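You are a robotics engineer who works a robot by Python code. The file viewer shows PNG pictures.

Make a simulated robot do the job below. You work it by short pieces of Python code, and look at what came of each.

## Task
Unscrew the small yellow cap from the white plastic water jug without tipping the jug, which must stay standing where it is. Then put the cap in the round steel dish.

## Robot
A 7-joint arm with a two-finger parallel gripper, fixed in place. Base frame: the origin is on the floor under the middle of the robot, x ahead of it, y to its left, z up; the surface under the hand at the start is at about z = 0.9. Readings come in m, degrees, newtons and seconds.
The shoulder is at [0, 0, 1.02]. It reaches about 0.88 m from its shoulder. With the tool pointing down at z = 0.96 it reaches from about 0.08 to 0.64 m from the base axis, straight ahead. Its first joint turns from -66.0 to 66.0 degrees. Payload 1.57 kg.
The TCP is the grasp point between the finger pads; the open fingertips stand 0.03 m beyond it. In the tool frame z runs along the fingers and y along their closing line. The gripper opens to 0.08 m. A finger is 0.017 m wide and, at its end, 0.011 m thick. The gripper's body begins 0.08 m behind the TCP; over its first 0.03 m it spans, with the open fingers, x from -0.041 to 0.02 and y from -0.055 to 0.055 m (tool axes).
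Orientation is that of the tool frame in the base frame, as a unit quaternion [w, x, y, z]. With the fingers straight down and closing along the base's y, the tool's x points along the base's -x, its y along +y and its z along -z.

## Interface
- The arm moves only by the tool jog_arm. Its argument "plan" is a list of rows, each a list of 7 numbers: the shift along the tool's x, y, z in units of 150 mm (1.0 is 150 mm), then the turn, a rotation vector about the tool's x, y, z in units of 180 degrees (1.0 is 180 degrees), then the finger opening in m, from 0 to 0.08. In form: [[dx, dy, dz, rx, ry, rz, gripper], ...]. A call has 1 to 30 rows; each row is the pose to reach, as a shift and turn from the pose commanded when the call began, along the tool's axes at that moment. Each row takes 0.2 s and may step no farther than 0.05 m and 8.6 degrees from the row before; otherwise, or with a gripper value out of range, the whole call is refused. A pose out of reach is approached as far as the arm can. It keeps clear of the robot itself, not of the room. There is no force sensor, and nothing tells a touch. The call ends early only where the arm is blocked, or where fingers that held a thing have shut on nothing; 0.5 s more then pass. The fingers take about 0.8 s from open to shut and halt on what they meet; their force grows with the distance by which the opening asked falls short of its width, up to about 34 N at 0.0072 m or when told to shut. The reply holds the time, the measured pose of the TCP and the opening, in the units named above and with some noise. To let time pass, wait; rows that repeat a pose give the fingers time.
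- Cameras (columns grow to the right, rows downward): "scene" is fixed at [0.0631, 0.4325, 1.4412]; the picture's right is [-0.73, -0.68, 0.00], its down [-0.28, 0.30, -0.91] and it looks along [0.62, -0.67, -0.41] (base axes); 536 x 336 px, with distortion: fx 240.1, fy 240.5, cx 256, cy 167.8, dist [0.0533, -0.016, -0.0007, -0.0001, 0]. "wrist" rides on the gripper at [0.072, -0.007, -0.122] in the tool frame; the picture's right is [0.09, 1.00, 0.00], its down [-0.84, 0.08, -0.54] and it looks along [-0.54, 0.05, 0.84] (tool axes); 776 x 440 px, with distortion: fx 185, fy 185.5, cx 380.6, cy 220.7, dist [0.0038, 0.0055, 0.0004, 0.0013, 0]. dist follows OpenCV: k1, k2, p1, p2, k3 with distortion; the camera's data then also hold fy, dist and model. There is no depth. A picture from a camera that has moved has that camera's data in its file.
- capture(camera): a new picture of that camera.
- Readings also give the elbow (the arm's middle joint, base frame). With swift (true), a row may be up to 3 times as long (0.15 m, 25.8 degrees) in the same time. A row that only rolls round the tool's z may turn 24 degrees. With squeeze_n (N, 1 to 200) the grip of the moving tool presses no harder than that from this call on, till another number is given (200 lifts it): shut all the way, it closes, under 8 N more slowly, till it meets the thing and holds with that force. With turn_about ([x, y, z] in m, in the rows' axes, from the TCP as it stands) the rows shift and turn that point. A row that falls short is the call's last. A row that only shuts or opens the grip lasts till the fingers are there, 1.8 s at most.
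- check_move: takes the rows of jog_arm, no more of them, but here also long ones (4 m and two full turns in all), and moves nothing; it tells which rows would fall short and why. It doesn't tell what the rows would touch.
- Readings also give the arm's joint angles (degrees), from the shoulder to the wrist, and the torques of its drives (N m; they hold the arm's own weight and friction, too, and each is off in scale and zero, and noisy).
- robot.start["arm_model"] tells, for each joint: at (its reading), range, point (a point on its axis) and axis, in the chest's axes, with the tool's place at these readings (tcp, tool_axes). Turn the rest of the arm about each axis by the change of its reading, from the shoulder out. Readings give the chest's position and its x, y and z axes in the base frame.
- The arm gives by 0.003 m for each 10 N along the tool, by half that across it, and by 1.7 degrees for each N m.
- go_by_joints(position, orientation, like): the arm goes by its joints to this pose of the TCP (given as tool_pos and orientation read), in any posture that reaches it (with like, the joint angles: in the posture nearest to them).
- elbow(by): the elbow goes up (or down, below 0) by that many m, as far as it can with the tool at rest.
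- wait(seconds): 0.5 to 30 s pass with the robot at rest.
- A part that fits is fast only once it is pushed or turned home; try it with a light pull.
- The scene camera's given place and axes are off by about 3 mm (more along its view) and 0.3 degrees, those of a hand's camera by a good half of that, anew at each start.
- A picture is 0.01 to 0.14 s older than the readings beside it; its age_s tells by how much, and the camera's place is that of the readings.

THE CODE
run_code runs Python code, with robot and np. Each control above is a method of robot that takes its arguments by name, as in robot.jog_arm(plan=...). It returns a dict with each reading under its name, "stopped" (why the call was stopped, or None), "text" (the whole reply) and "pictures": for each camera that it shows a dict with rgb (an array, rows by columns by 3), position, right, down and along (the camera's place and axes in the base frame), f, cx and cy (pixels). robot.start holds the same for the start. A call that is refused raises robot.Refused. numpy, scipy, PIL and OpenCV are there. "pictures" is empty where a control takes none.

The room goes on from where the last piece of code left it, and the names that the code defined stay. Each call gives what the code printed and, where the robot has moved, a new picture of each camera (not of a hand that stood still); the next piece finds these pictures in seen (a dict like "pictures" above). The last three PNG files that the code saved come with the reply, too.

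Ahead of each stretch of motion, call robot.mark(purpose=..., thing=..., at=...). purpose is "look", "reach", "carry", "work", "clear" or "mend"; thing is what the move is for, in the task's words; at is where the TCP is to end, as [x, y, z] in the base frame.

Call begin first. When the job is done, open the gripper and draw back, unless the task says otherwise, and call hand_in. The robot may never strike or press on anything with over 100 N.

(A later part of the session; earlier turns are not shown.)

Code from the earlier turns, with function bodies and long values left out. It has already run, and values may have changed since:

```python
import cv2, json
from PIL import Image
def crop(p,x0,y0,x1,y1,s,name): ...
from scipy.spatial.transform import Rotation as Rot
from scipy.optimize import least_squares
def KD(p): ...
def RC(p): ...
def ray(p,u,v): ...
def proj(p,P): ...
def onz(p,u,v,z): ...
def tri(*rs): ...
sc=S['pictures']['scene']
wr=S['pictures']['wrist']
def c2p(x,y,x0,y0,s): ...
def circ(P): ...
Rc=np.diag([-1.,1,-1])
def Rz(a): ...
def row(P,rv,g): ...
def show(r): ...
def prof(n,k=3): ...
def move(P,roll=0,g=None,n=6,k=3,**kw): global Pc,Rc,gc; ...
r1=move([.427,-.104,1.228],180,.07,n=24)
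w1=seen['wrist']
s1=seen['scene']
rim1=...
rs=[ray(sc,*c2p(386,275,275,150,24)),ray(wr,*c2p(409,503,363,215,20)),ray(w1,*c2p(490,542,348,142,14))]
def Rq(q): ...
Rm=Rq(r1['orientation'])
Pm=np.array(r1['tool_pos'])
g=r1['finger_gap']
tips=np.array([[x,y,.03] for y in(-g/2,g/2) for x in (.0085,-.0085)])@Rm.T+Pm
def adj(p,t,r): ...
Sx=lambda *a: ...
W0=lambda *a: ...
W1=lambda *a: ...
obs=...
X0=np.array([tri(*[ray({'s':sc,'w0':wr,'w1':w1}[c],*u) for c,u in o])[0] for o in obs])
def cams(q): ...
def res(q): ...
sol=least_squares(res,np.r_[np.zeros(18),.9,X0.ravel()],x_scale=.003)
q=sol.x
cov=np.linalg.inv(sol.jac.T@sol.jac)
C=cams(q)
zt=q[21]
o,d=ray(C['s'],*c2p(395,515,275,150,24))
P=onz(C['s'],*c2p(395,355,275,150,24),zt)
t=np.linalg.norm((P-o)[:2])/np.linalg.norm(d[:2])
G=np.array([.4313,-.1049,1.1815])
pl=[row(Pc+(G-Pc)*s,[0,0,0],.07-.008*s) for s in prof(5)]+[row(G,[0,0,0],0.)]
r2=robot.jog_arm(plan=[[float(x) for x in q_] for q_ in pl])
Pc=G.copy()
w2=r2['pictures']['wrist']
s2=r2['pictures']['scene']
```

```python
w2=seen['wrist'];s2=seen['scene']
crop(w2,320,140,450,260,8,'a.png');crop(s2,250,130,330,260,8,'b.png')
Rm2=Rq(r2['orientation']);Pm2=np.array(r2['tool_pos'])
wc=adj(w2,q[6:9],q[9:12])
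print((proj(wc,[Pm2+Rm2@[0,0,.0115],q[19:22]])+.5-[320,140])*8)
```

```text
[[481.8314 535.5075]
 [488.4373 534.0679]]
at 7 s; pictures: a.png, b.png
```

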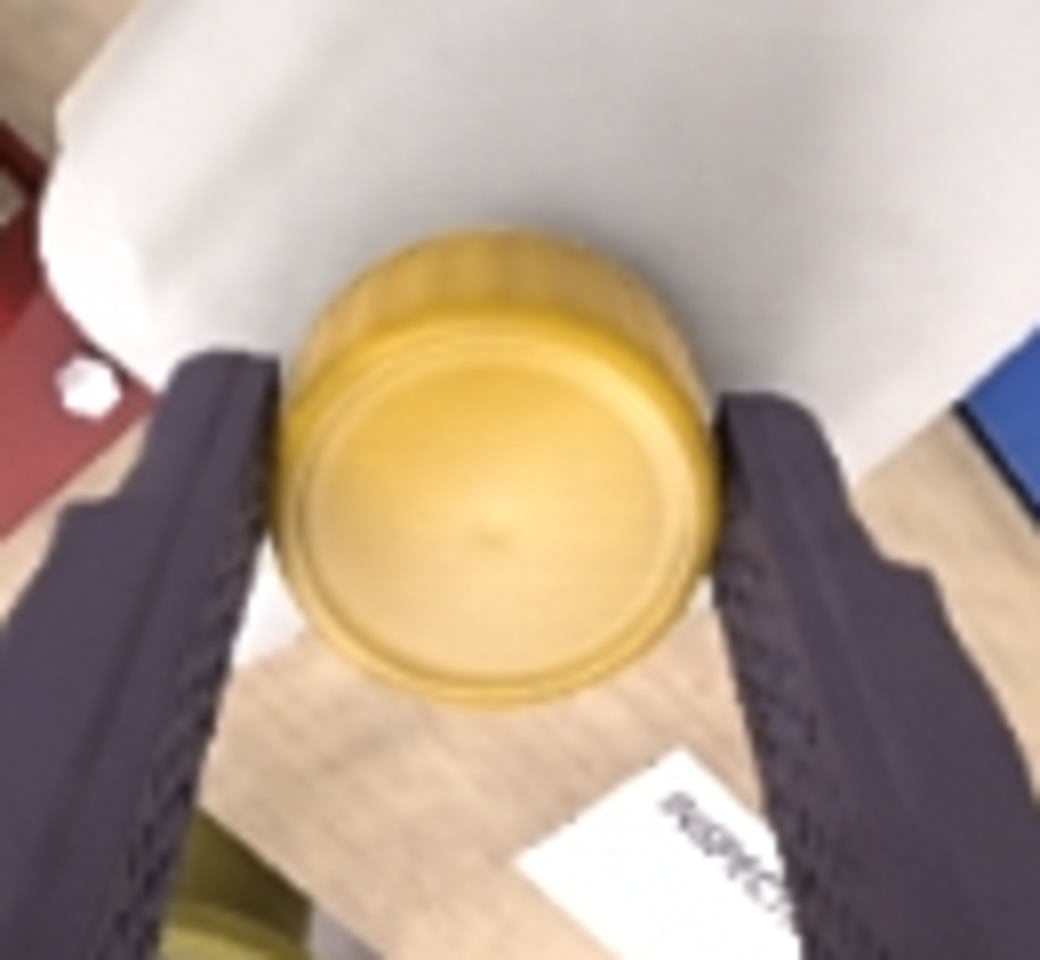

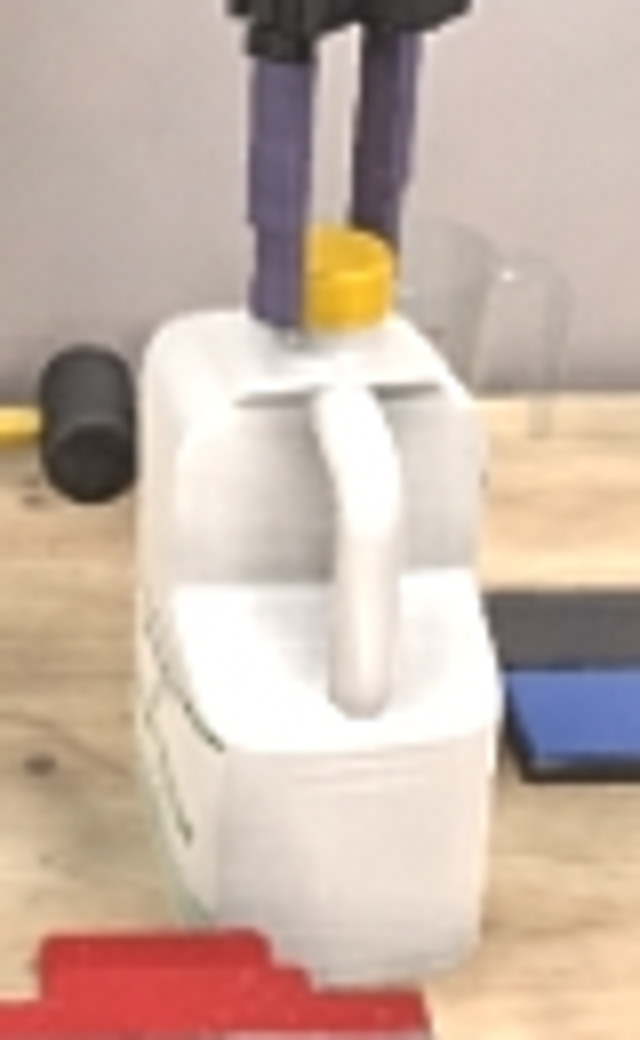

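```python
robot.mark(purpose='work',thing='small yellow cap',at=G.tolist())
r3=move(G,-16,n=4,k=2)
s3=robot.capture(camera='scene')['pictures']['scene'];w3=robot.capture(camera='wrist')['pictures']['wrist']
def side(ps,x0,y0,x1,y1,s,name):
    im=np.hstack([np.asarray(p['rgb'])[y0:y1,x0:x1] for p in ps]).astype(np.uint8)
    Image.fromarray(im).resize((im.shape[1]*s,im.shape[0]*s),Image.BICUBIC).save(name)
side([s2,s3],250,130,330,260,7,'a.png');side([w2,w3],310,60,480,260,4,'b.png')
```

```text
{'stopped': None, 'clock': 8.6, 'tool_pos': [0.4323, -0.1041, 1.1814], 'orientation': [0.0, 0.99, 0.138, -0.001], 'finger_gap': 0.0467, 'joint angles': [13.7, 22.6, -4.2, 68.2, 0.1, 93.6, 150.4], 'joint torques': [0.54, -9.0, -6.18, -4.51, -0.09, 0.09, -0.13]}
at 9 s; pictures: scene, wrist, a.png, b.png
```

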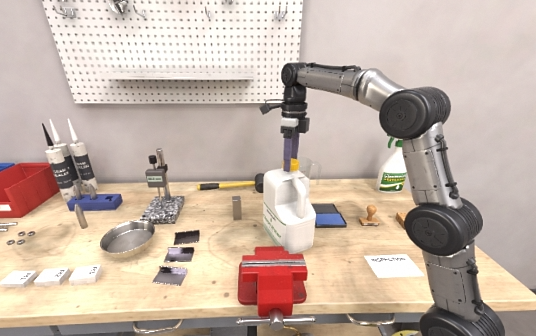

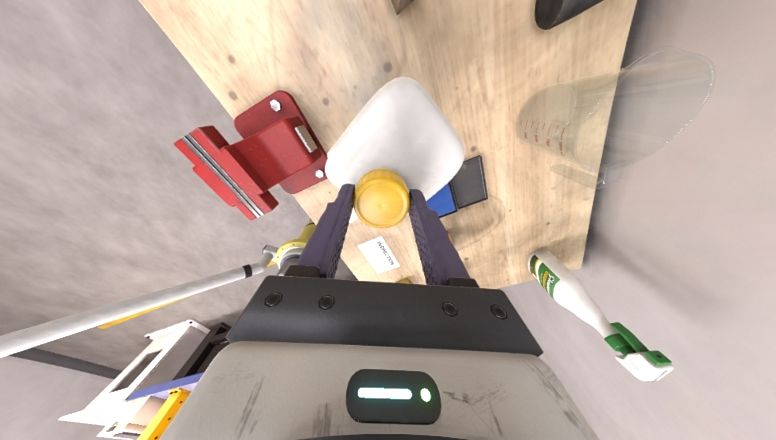

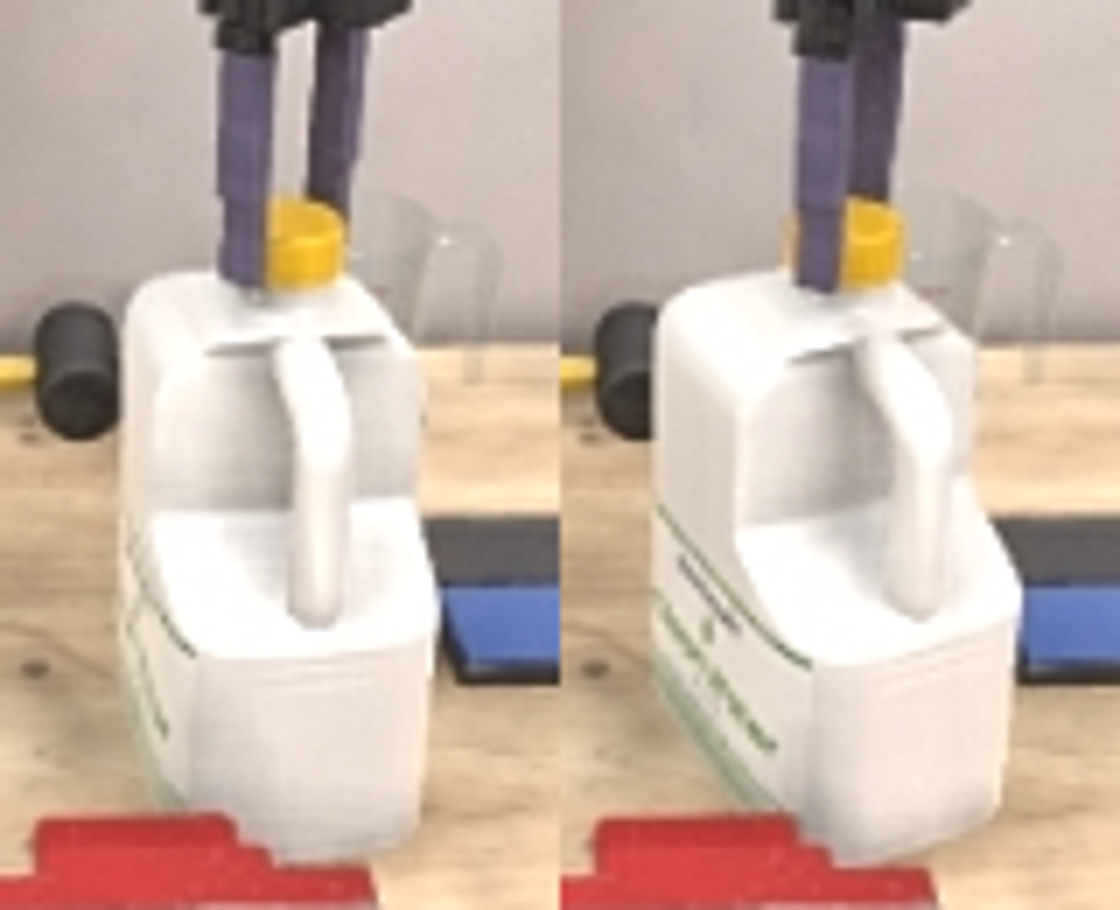

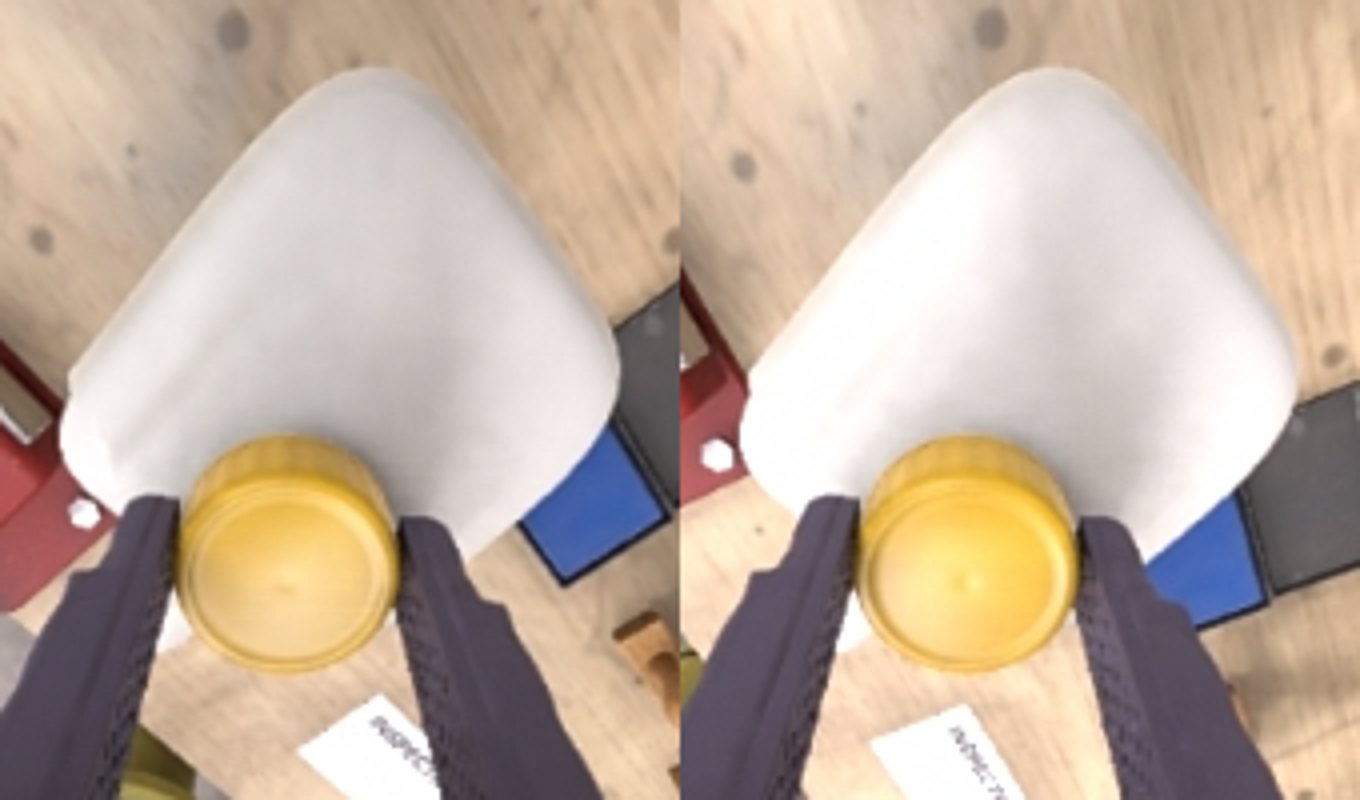

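```python
robot.mark(purpose='mend',thing='white plastic water jug',at=G.tolist())
r4=move(G,16,n=4,k=2)
Gp=G-[0,0,.007]
robot.mark(purpose='work',thing='small yellow cap',at=Gp.tolist())
r5=move(Gp,0,n=4,k=2)
def snap(): return robot.capture(camera='scene')['pictures']['scene'],robot.capture(camera='wrist')['pictures']['wrist']
s5,w5=snap()
side([s2,s5],250,130,330,260,7,'a.png');side([w2,w5],310,60,480,260,4,'b.png')
```

```text
{'stopped': None, 'clock': 9.7, 'tool_pos': [0.4322, -0.1042, 1.1814], 'orientation': [0.0, 1.0, 0.001, -0.001], 'finger_gap': 0.0467, 'joint angles': [13.7, 22.5, -4.0, 68.1, 0.1, 93.6, 166.2], 'joint torques': [0.37, -9.05, -6.54, -4.42, 0.14, 0.07, 0.14]}
{'stopped': None, 'clock': 10.5, 'tool_pos': [0.4321, -0.1042, 1.1814], 'orientation': [-0.001, 1.0, 0.001, -0.001], 'finger_gap': 0.0467, 'joint angles': [13.7, 22.4, -4.0, 68.2, 0.1, 93.4, 166.2], 'joint torques': [0.31, -4.23, -1.54, -0.46, 0.05, -0.08, 0.13]}
at 11 s; pictures: scene, wrist, a.png, b.png
```

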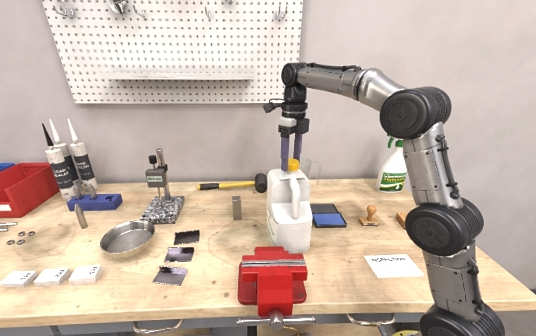

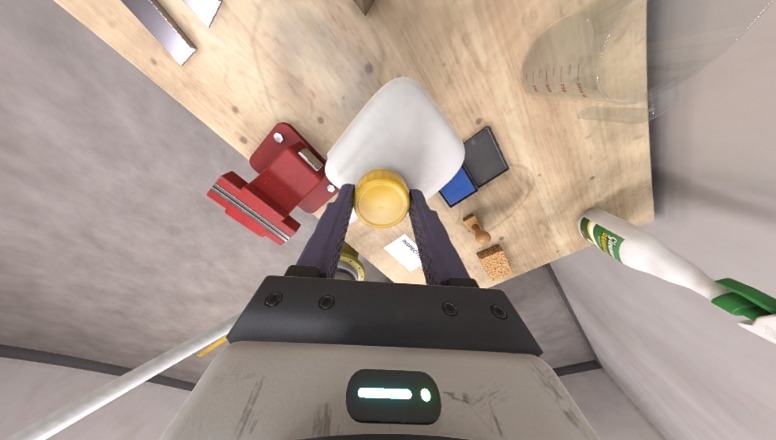

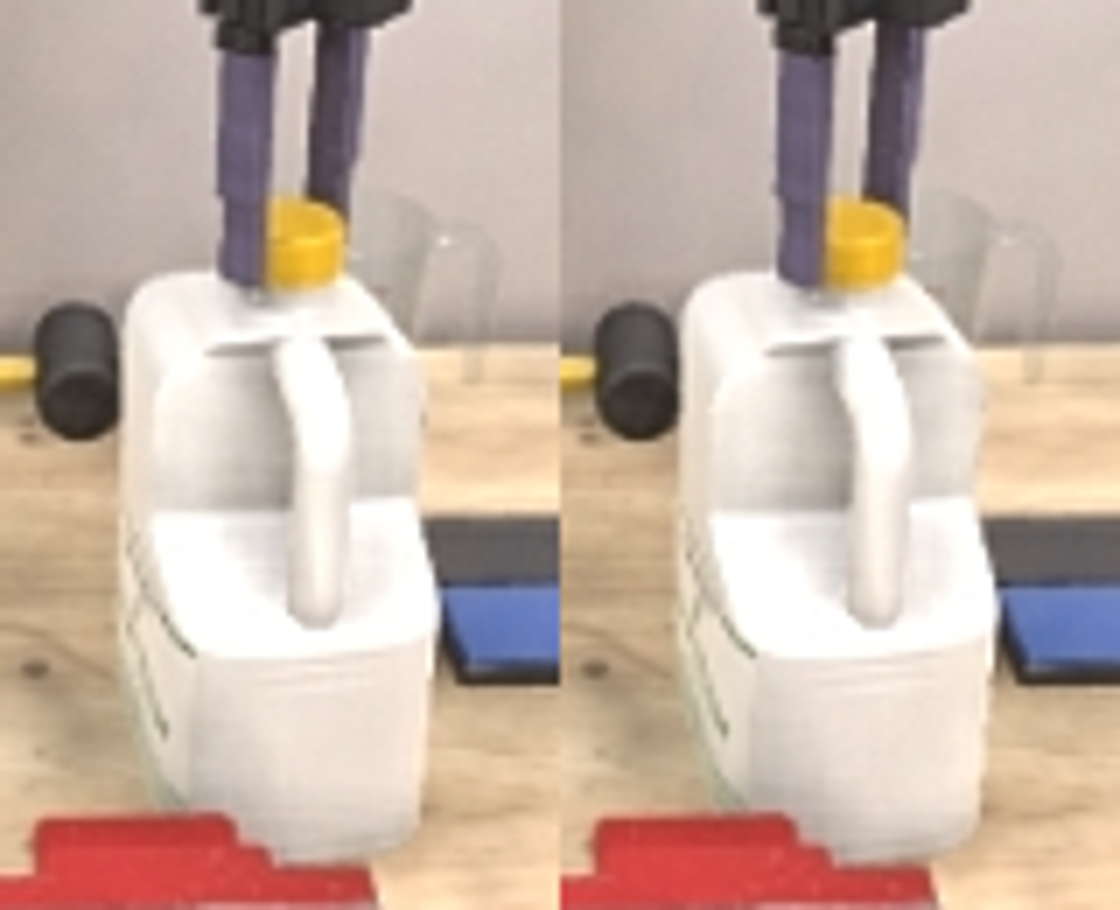

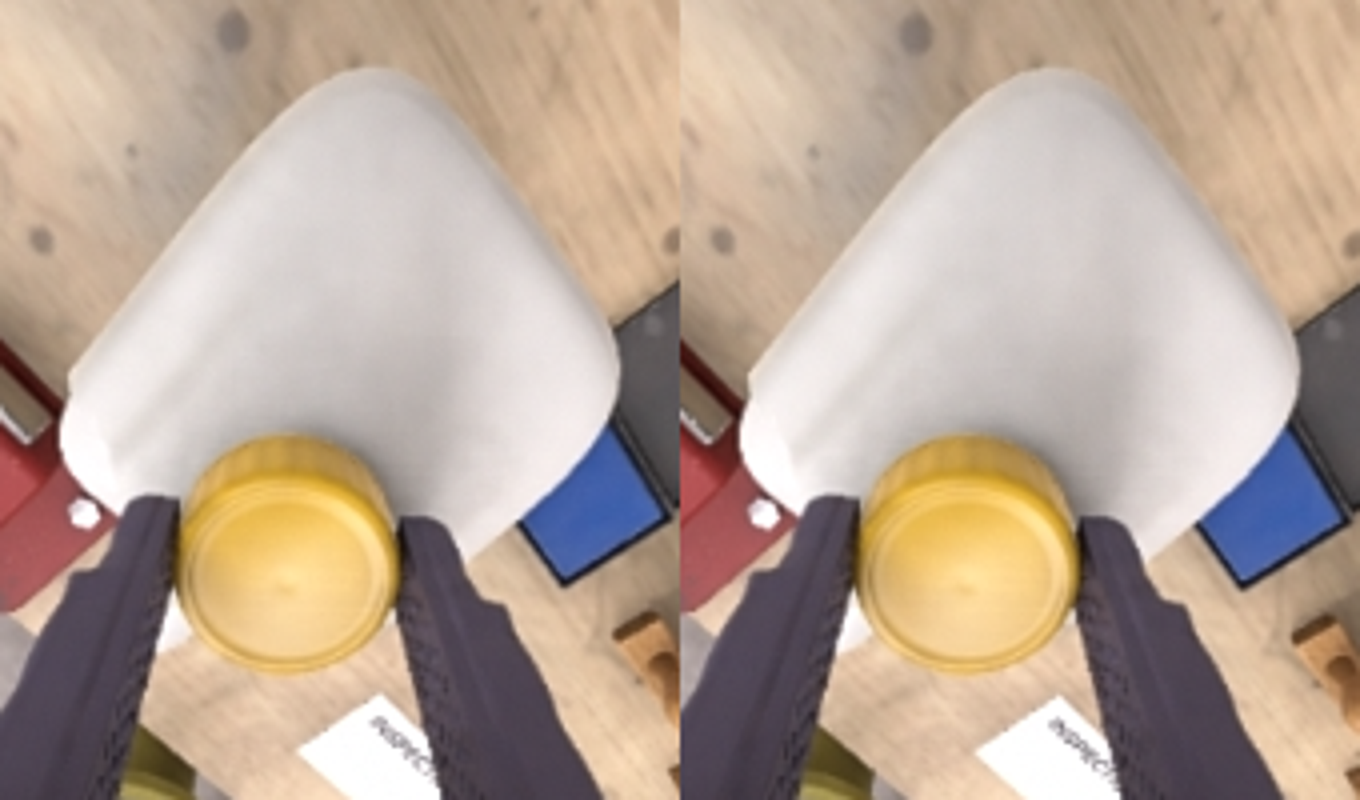

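```python
Gp=G-[0,0,.011]
robot.mark(purpose='work',thing='small yellow cap',at=Gp.tolist())
pl=[row(G-[0,0,.009],[0,0,0],0),row(Gp,[0,0,0],0)]+[row(Gp,[0,0,-16*s],0) for s in prof(5,3)]
r6=robot.jog_arm(plan=[[float(x) for x in q_] for q_ in pl]);Pc=Gp.copy();Rc=Rc@Rz(-16);show(r6)
s6,w6=snap()
side([s2,s6],250,130,330,260,7,'a.png');side([w2,w6],310,60,480,260,4,'b.png')
```

```text
{'stopped': None, 'clock': 12.3, 'tool_pos': [0.4296, -0.1049, 1.1809], 'orientation': [-0.001, 0.991, 0.131, 0.005], 'finger_gap': 0.0467, 'joint angles': [13.8, 21.7, -3.6, 68.9, 0.2, 92.5, 151.1], 'joint torques': [-0.79, -0.56, 1.78, 1.92, -0.15, -0.05, -0.46]}
at 12 s; pictures: scene, wrist, a.png, b.png
```

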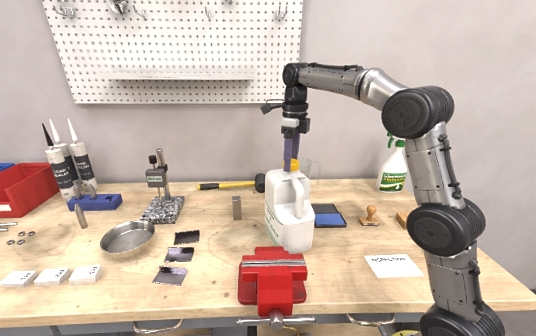

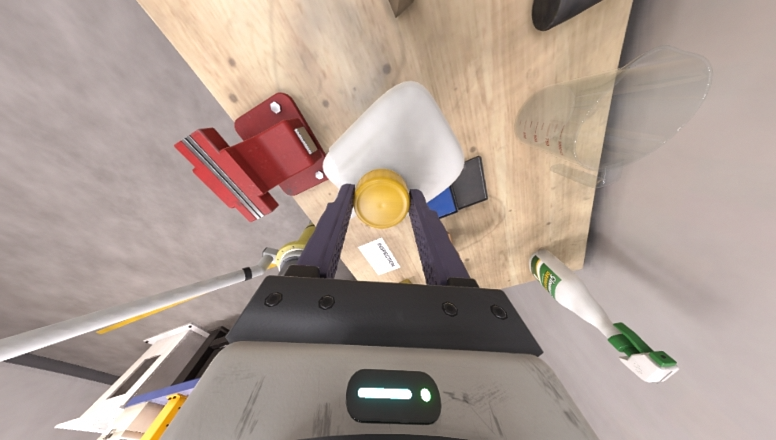

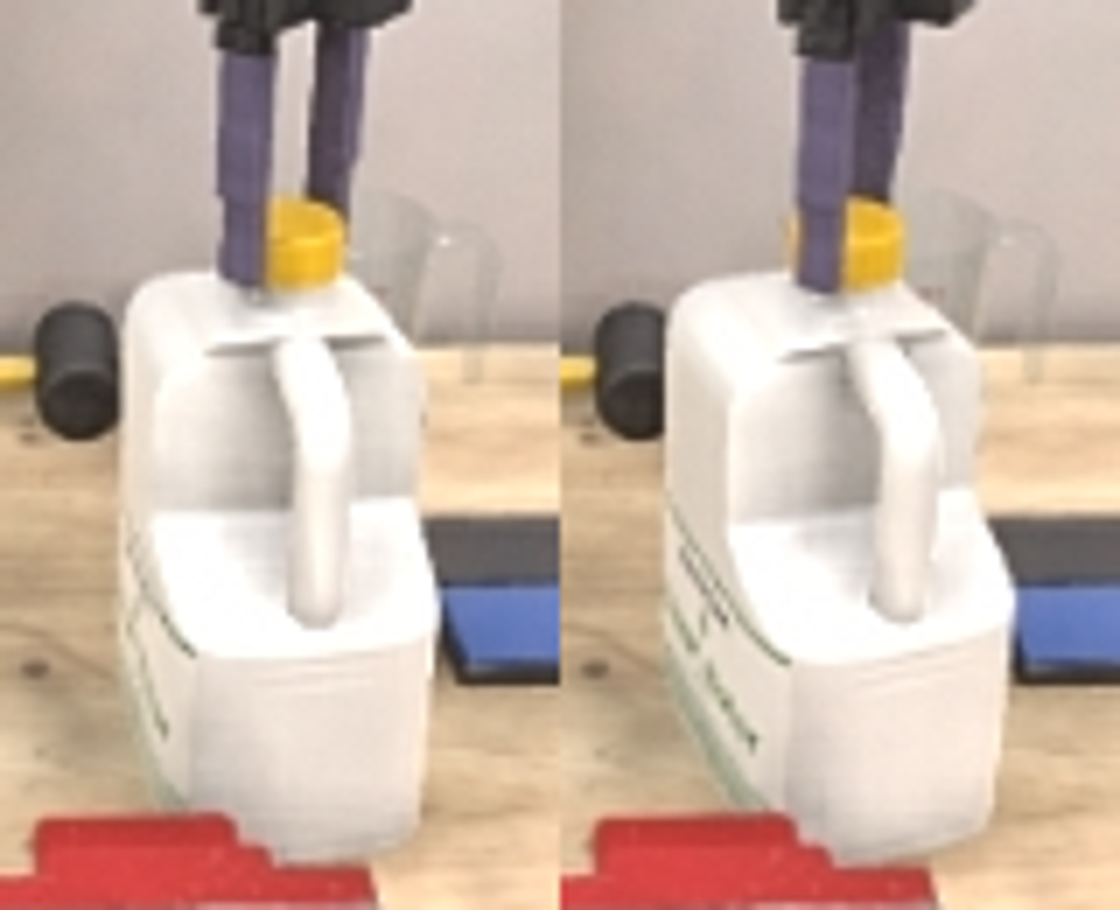

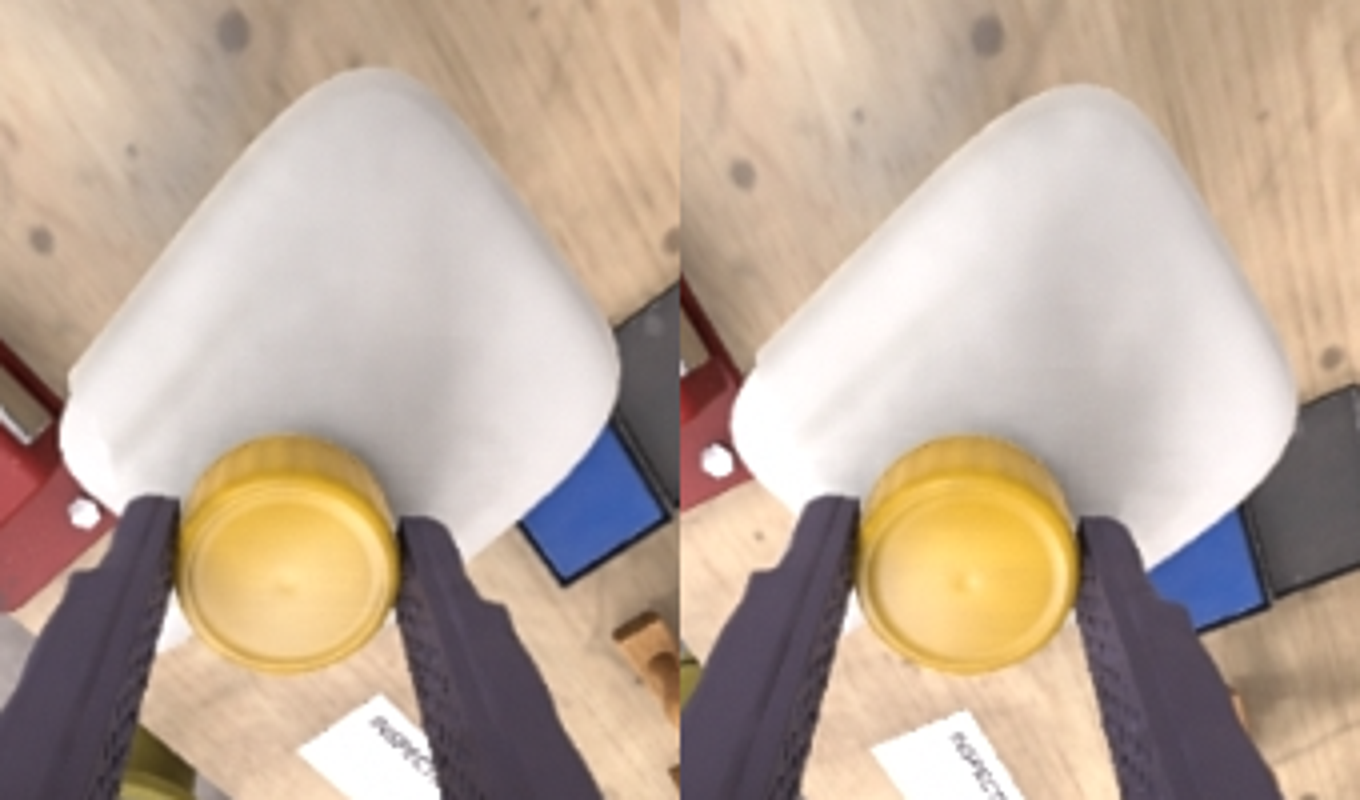

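```python
from scipy.ndimage import map_coordinates
def unwrap(w,r,rad=.0233,zs=np.linspace(.031,.012,40),ang=np.linspace(-60,60,481)):
    Rm=Rq(r['orientation']);Pm=np.array(r['tool_pos']);wc=adj(w,q[6:9],q[9:12])
    A,Z=np.meshgrid(np.radians(ang),zs);P=np.c_[rad*np.cos(A).ravel(),rad*np.sin(A).ravel(),Z.ravel()]@Rm.T+Pm
    u=proj(wc,P);im=np.asarray(w['rgb']).astype(float)
    return np.stack([map_coordinates(im[...,c],[u[:,1],u[:,0]],order=3).reshape(A.shape) for c in range(3)],-1)
U=[unwrap(w,r) for w,r in((w2,r2),(w3,r3),(w5,r5),(w6,r6))]
from scipy.ndimage import gaussian_filter1d as gf
V=np.vstack([np.clip(128+12*(u.mean(2)-gf(u.mean(2),20,axis=1)),0,255) for u in U]).astype(np.uint8)
Image.fromarray(V).resize((1443,640)).save('a.png')
def top(w,z,c=(.4313,-.1049),h=.13,n=520):
    wc=adj(w,q[6:9],q[9:12]);a=np.linspace(h,-h,n);Y,X=np.meshgrid(a,a)
    u=proj(wc,np.c_[X.ravel()+c[0],Y.ravel()+c[1],np.full(n*n,z)]).astype(np.float32)
    return cv2.remap(np.asarray(w['rgb']).astype(np.uint8),u[:,0].reshape(n,n),u[:,1].reshape(n,n),cv2.INTER_CUBIC)
Image.fromarray(np.hstack([top(w,1.11) for w in(w2,w3,w6)])).save('b.png')
side([w5,w3,w6],350,160,415,205,8,'c.png')
```

```text
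at 12 s; pictures: a.png, b.png, c.png
```

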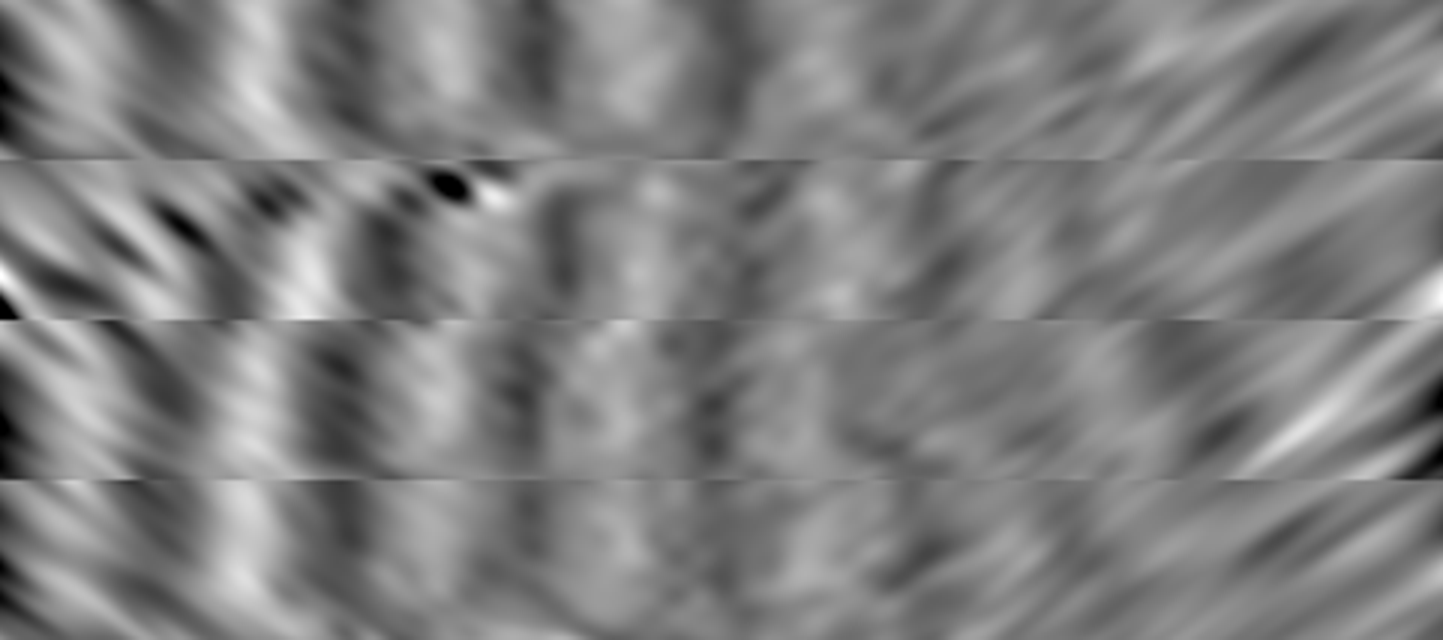

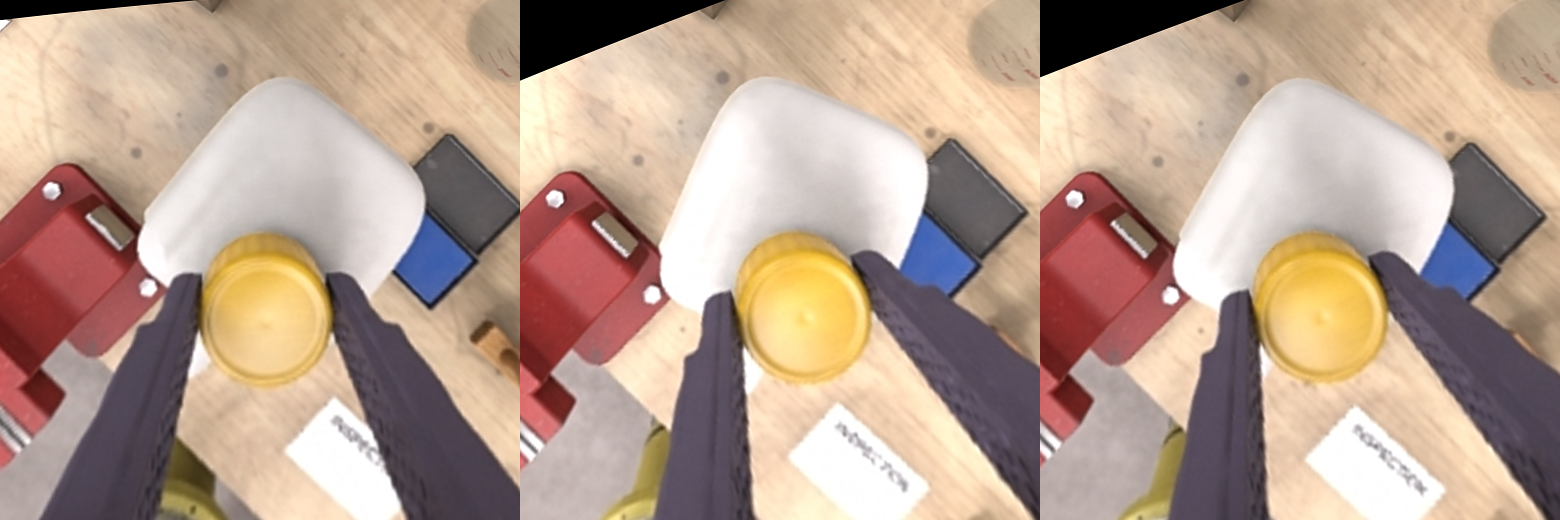

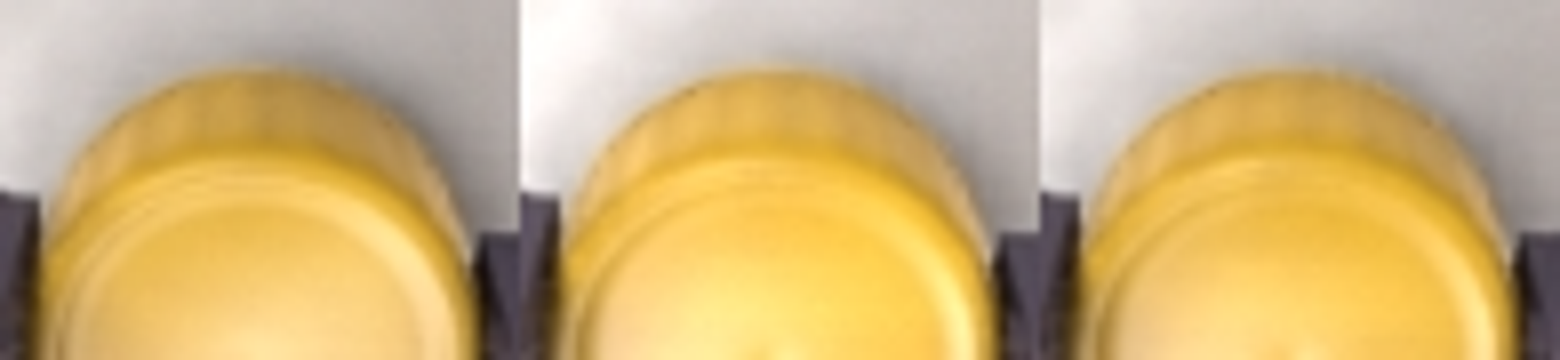

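```python
Gp=G-[0,0,.014]
robot.mark(purpose='work',thing='small yellow cap',at=Gp.tolist())
pl=[row(Gp,[0,0,0],0)]+[row(Gp,[0,0,-16*s],0) for s in prof(5,3)]
r7=robot.jog_arm(plan=[[float(x) for x in q_] for q_ in pl]);Pc=Gp.copy();Rc=Rc@Rz(-16);show(r7)
s7,w7=snap()
side([s2,s6,s7],250,130,330,260,6,'a.png')
Image.fromarray(np.hstack([top(w,1.11) for w in(w2,w6,w7)])).save('b.png')
side([w5,w6,w7],350,160,415,235,8,'c.png')
```

```text
{'stopped': None, 'clock': 13.9, 'tool_pos': [0.4294, -0.1048, 1.181], 'orientation': [-0.001, 0.963, 0.271, 0.007], 'finger_gap': 0.0465, 'joint angles': [13.9, 21.6, -3.4, 68.8, 0.5, 92.5, 134.7], 'joint torques': [-0.46, 1.09, 3.0, 2.72, 0.14, -0.28, -0.28]}
at 14 s; pictures: scene, wrist, a.png, b.png, c.png
```

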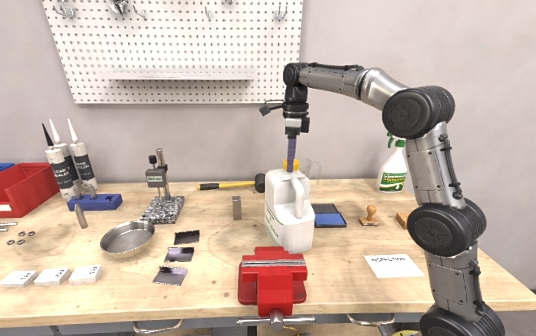

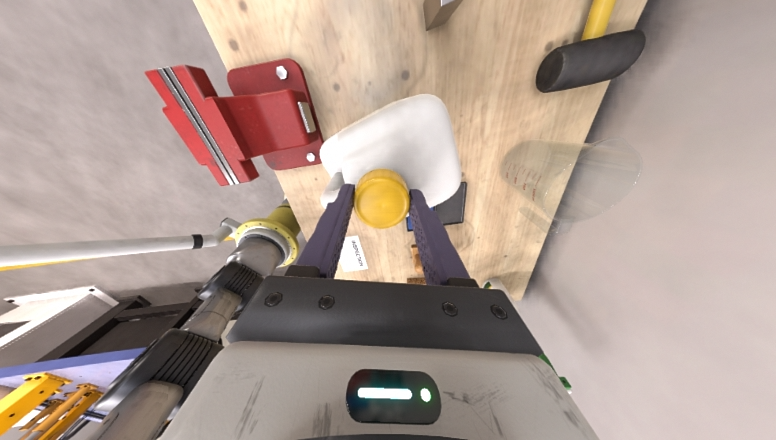

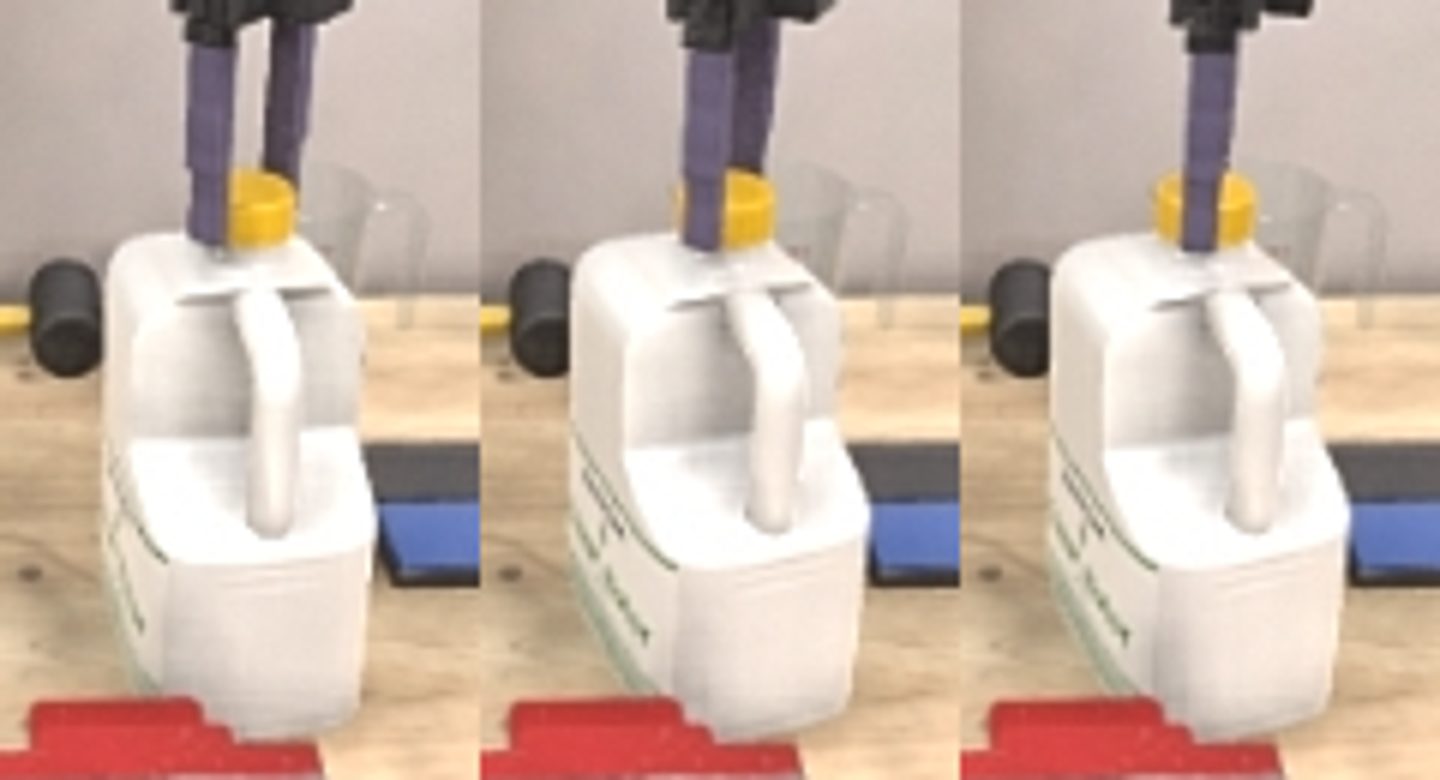

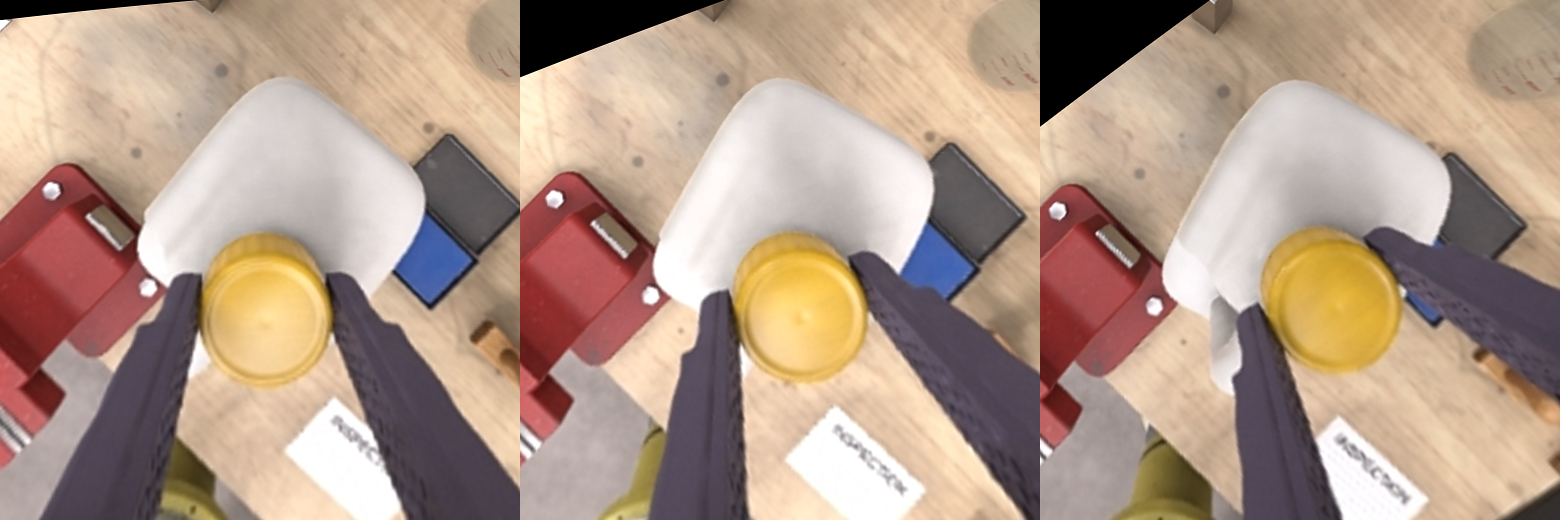

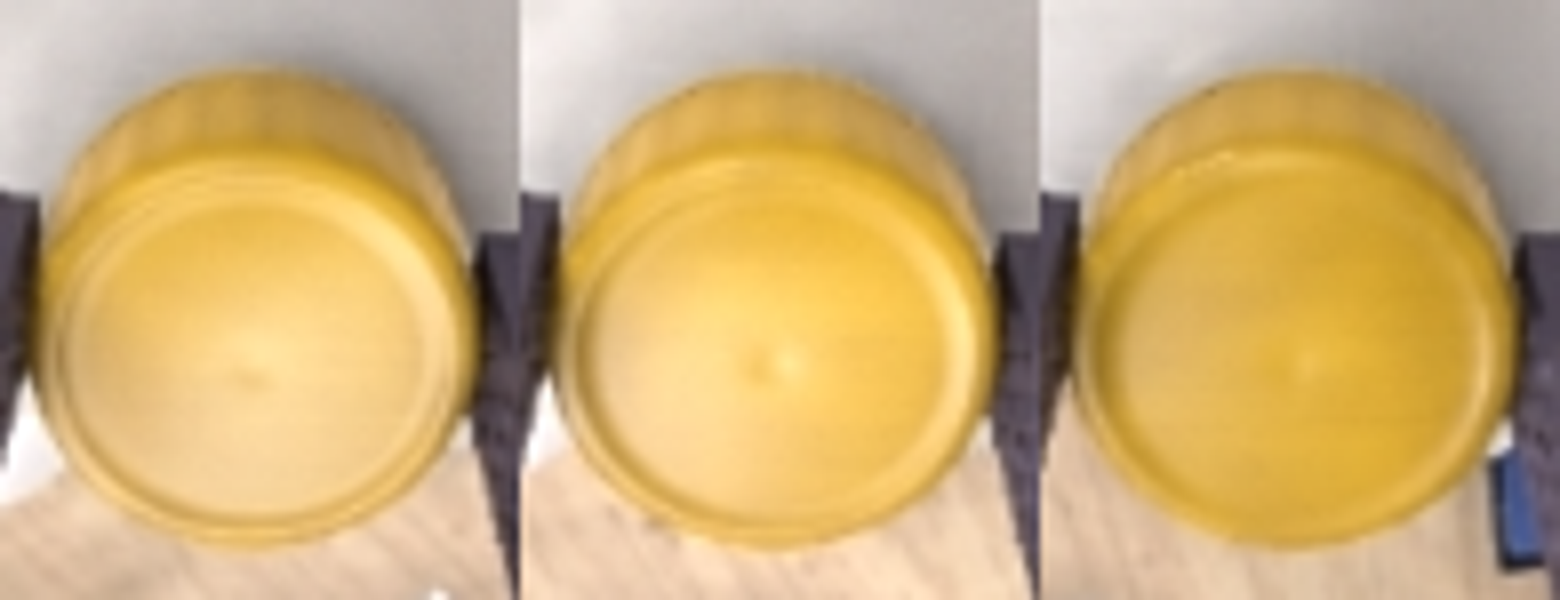

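```python
Gp=G-[0,0,.006]
robot.mark(purpose='work',thing='small yellow cap',at=Gp.tolist())
r8=move(Gp,-92,n=13,k=3)
s8,w8=snap()
side([s2,s7,s8],250,130,330,260,6,'a.png')
side([w5,w7,w8],350,160,415,235,8,'c.png')
```

```text
{'stopped': None, 'clock': 16.7, 'tool_pos': [0.4301, -0.1058, 1.1824], 'orientation': [0.0, 0.472, 0.882, 0.001], 'finger_gap': 0.0465, 'joint angles': [13.7, 21.4, -2.4, 67.5, 0.1, 93.5, 42.6], 'joint torques': [-0.63, -2.45, -0.91, -0.88, 0.19, -0.73, -0.07]}
at 17 s; pictures: scene, wrist, a.png, c.png
```

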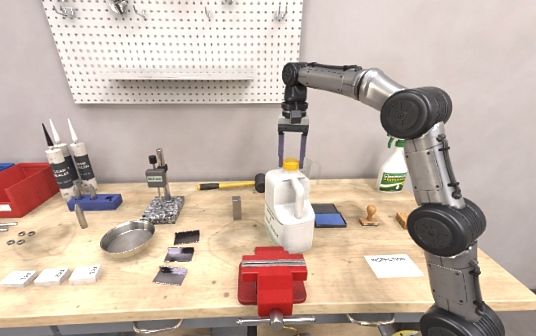

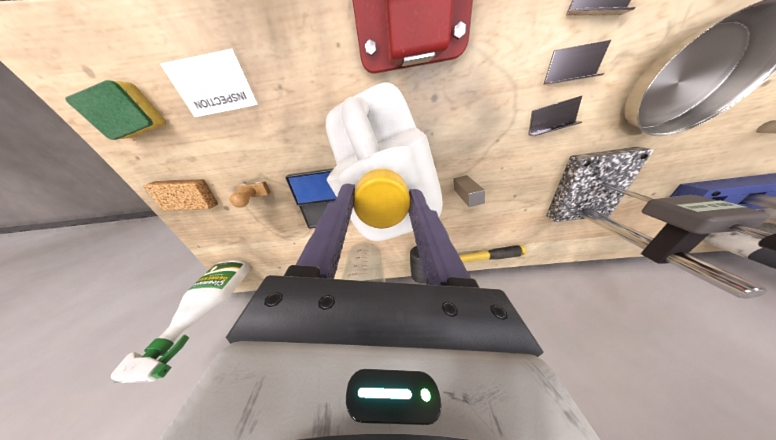

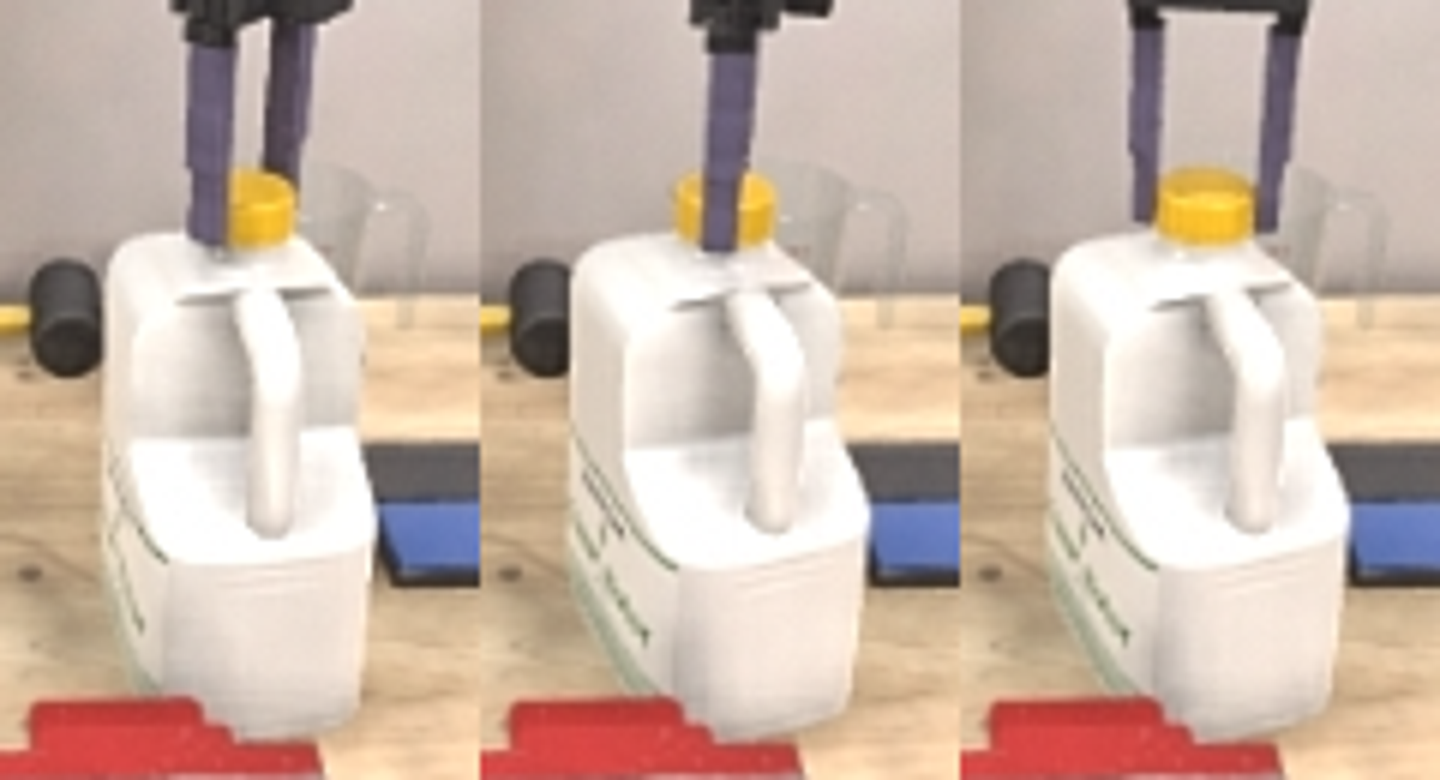

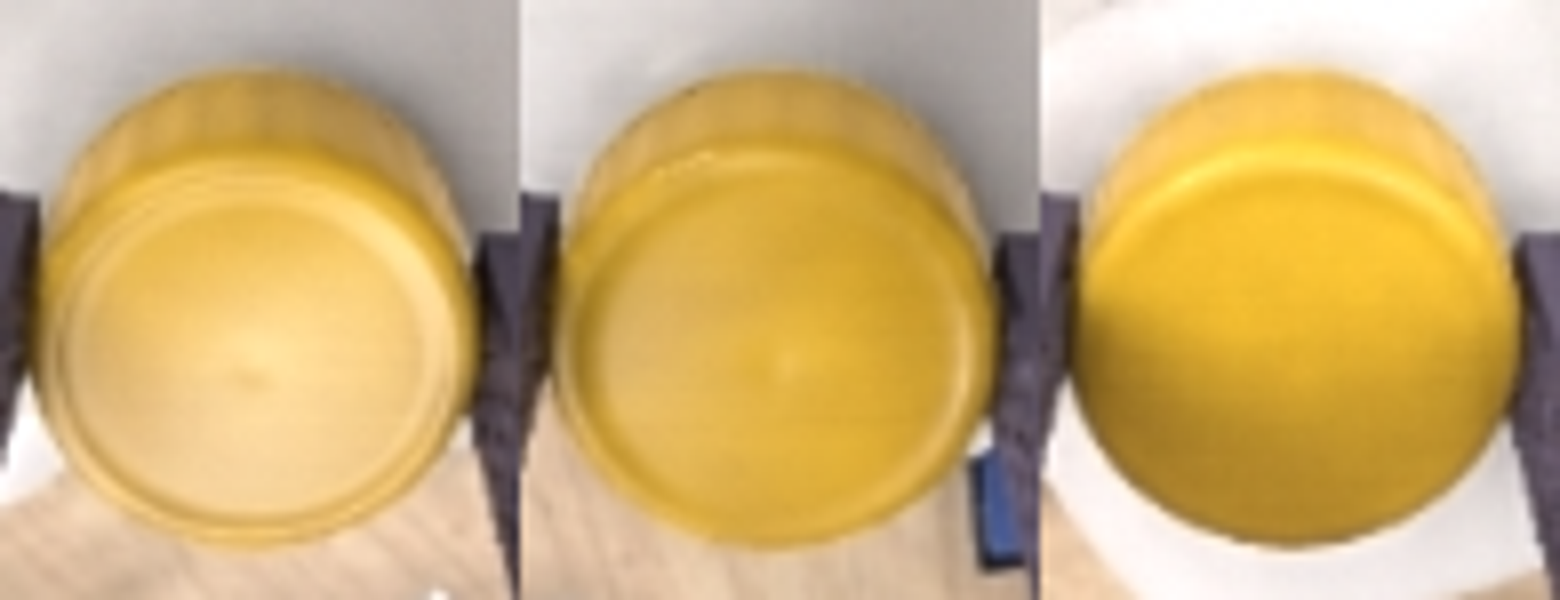

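```python
Gp=np.array([.4303,-.1053,1.1830])
robot.mark(purpose='work',thing='small yellow cap',at=Gp.tolist())
r9=move(Gp,-210,n=27,k=3)
s9,w9=snap()
side([s2,s8,s9],250,130,330,260,6,'a.png')
side([w5,w8,w9],350,160,415,235,8,'c.png')
crop(w8,600,0,776,150,7,'b.png')
```

```text
{'stopped': None, 'clock': 22.3, 'tool_pos': [0.4306, -0.1045, 1.1844], 'orientation': [-0.001, 0.974, -0.227, 0.002], 'finger_gap': 0.0467, 'joint angles': [13.7, 20.3, -0.3, 66.1, 0.0, 93.7, -167.4], 'joint torques': [0.08, -7.51, -4.61, -3.49, -0.08, 0.04, -0.01]}
at 22 s; pictures: scene, wrist, a.png, c.png, b.png
```

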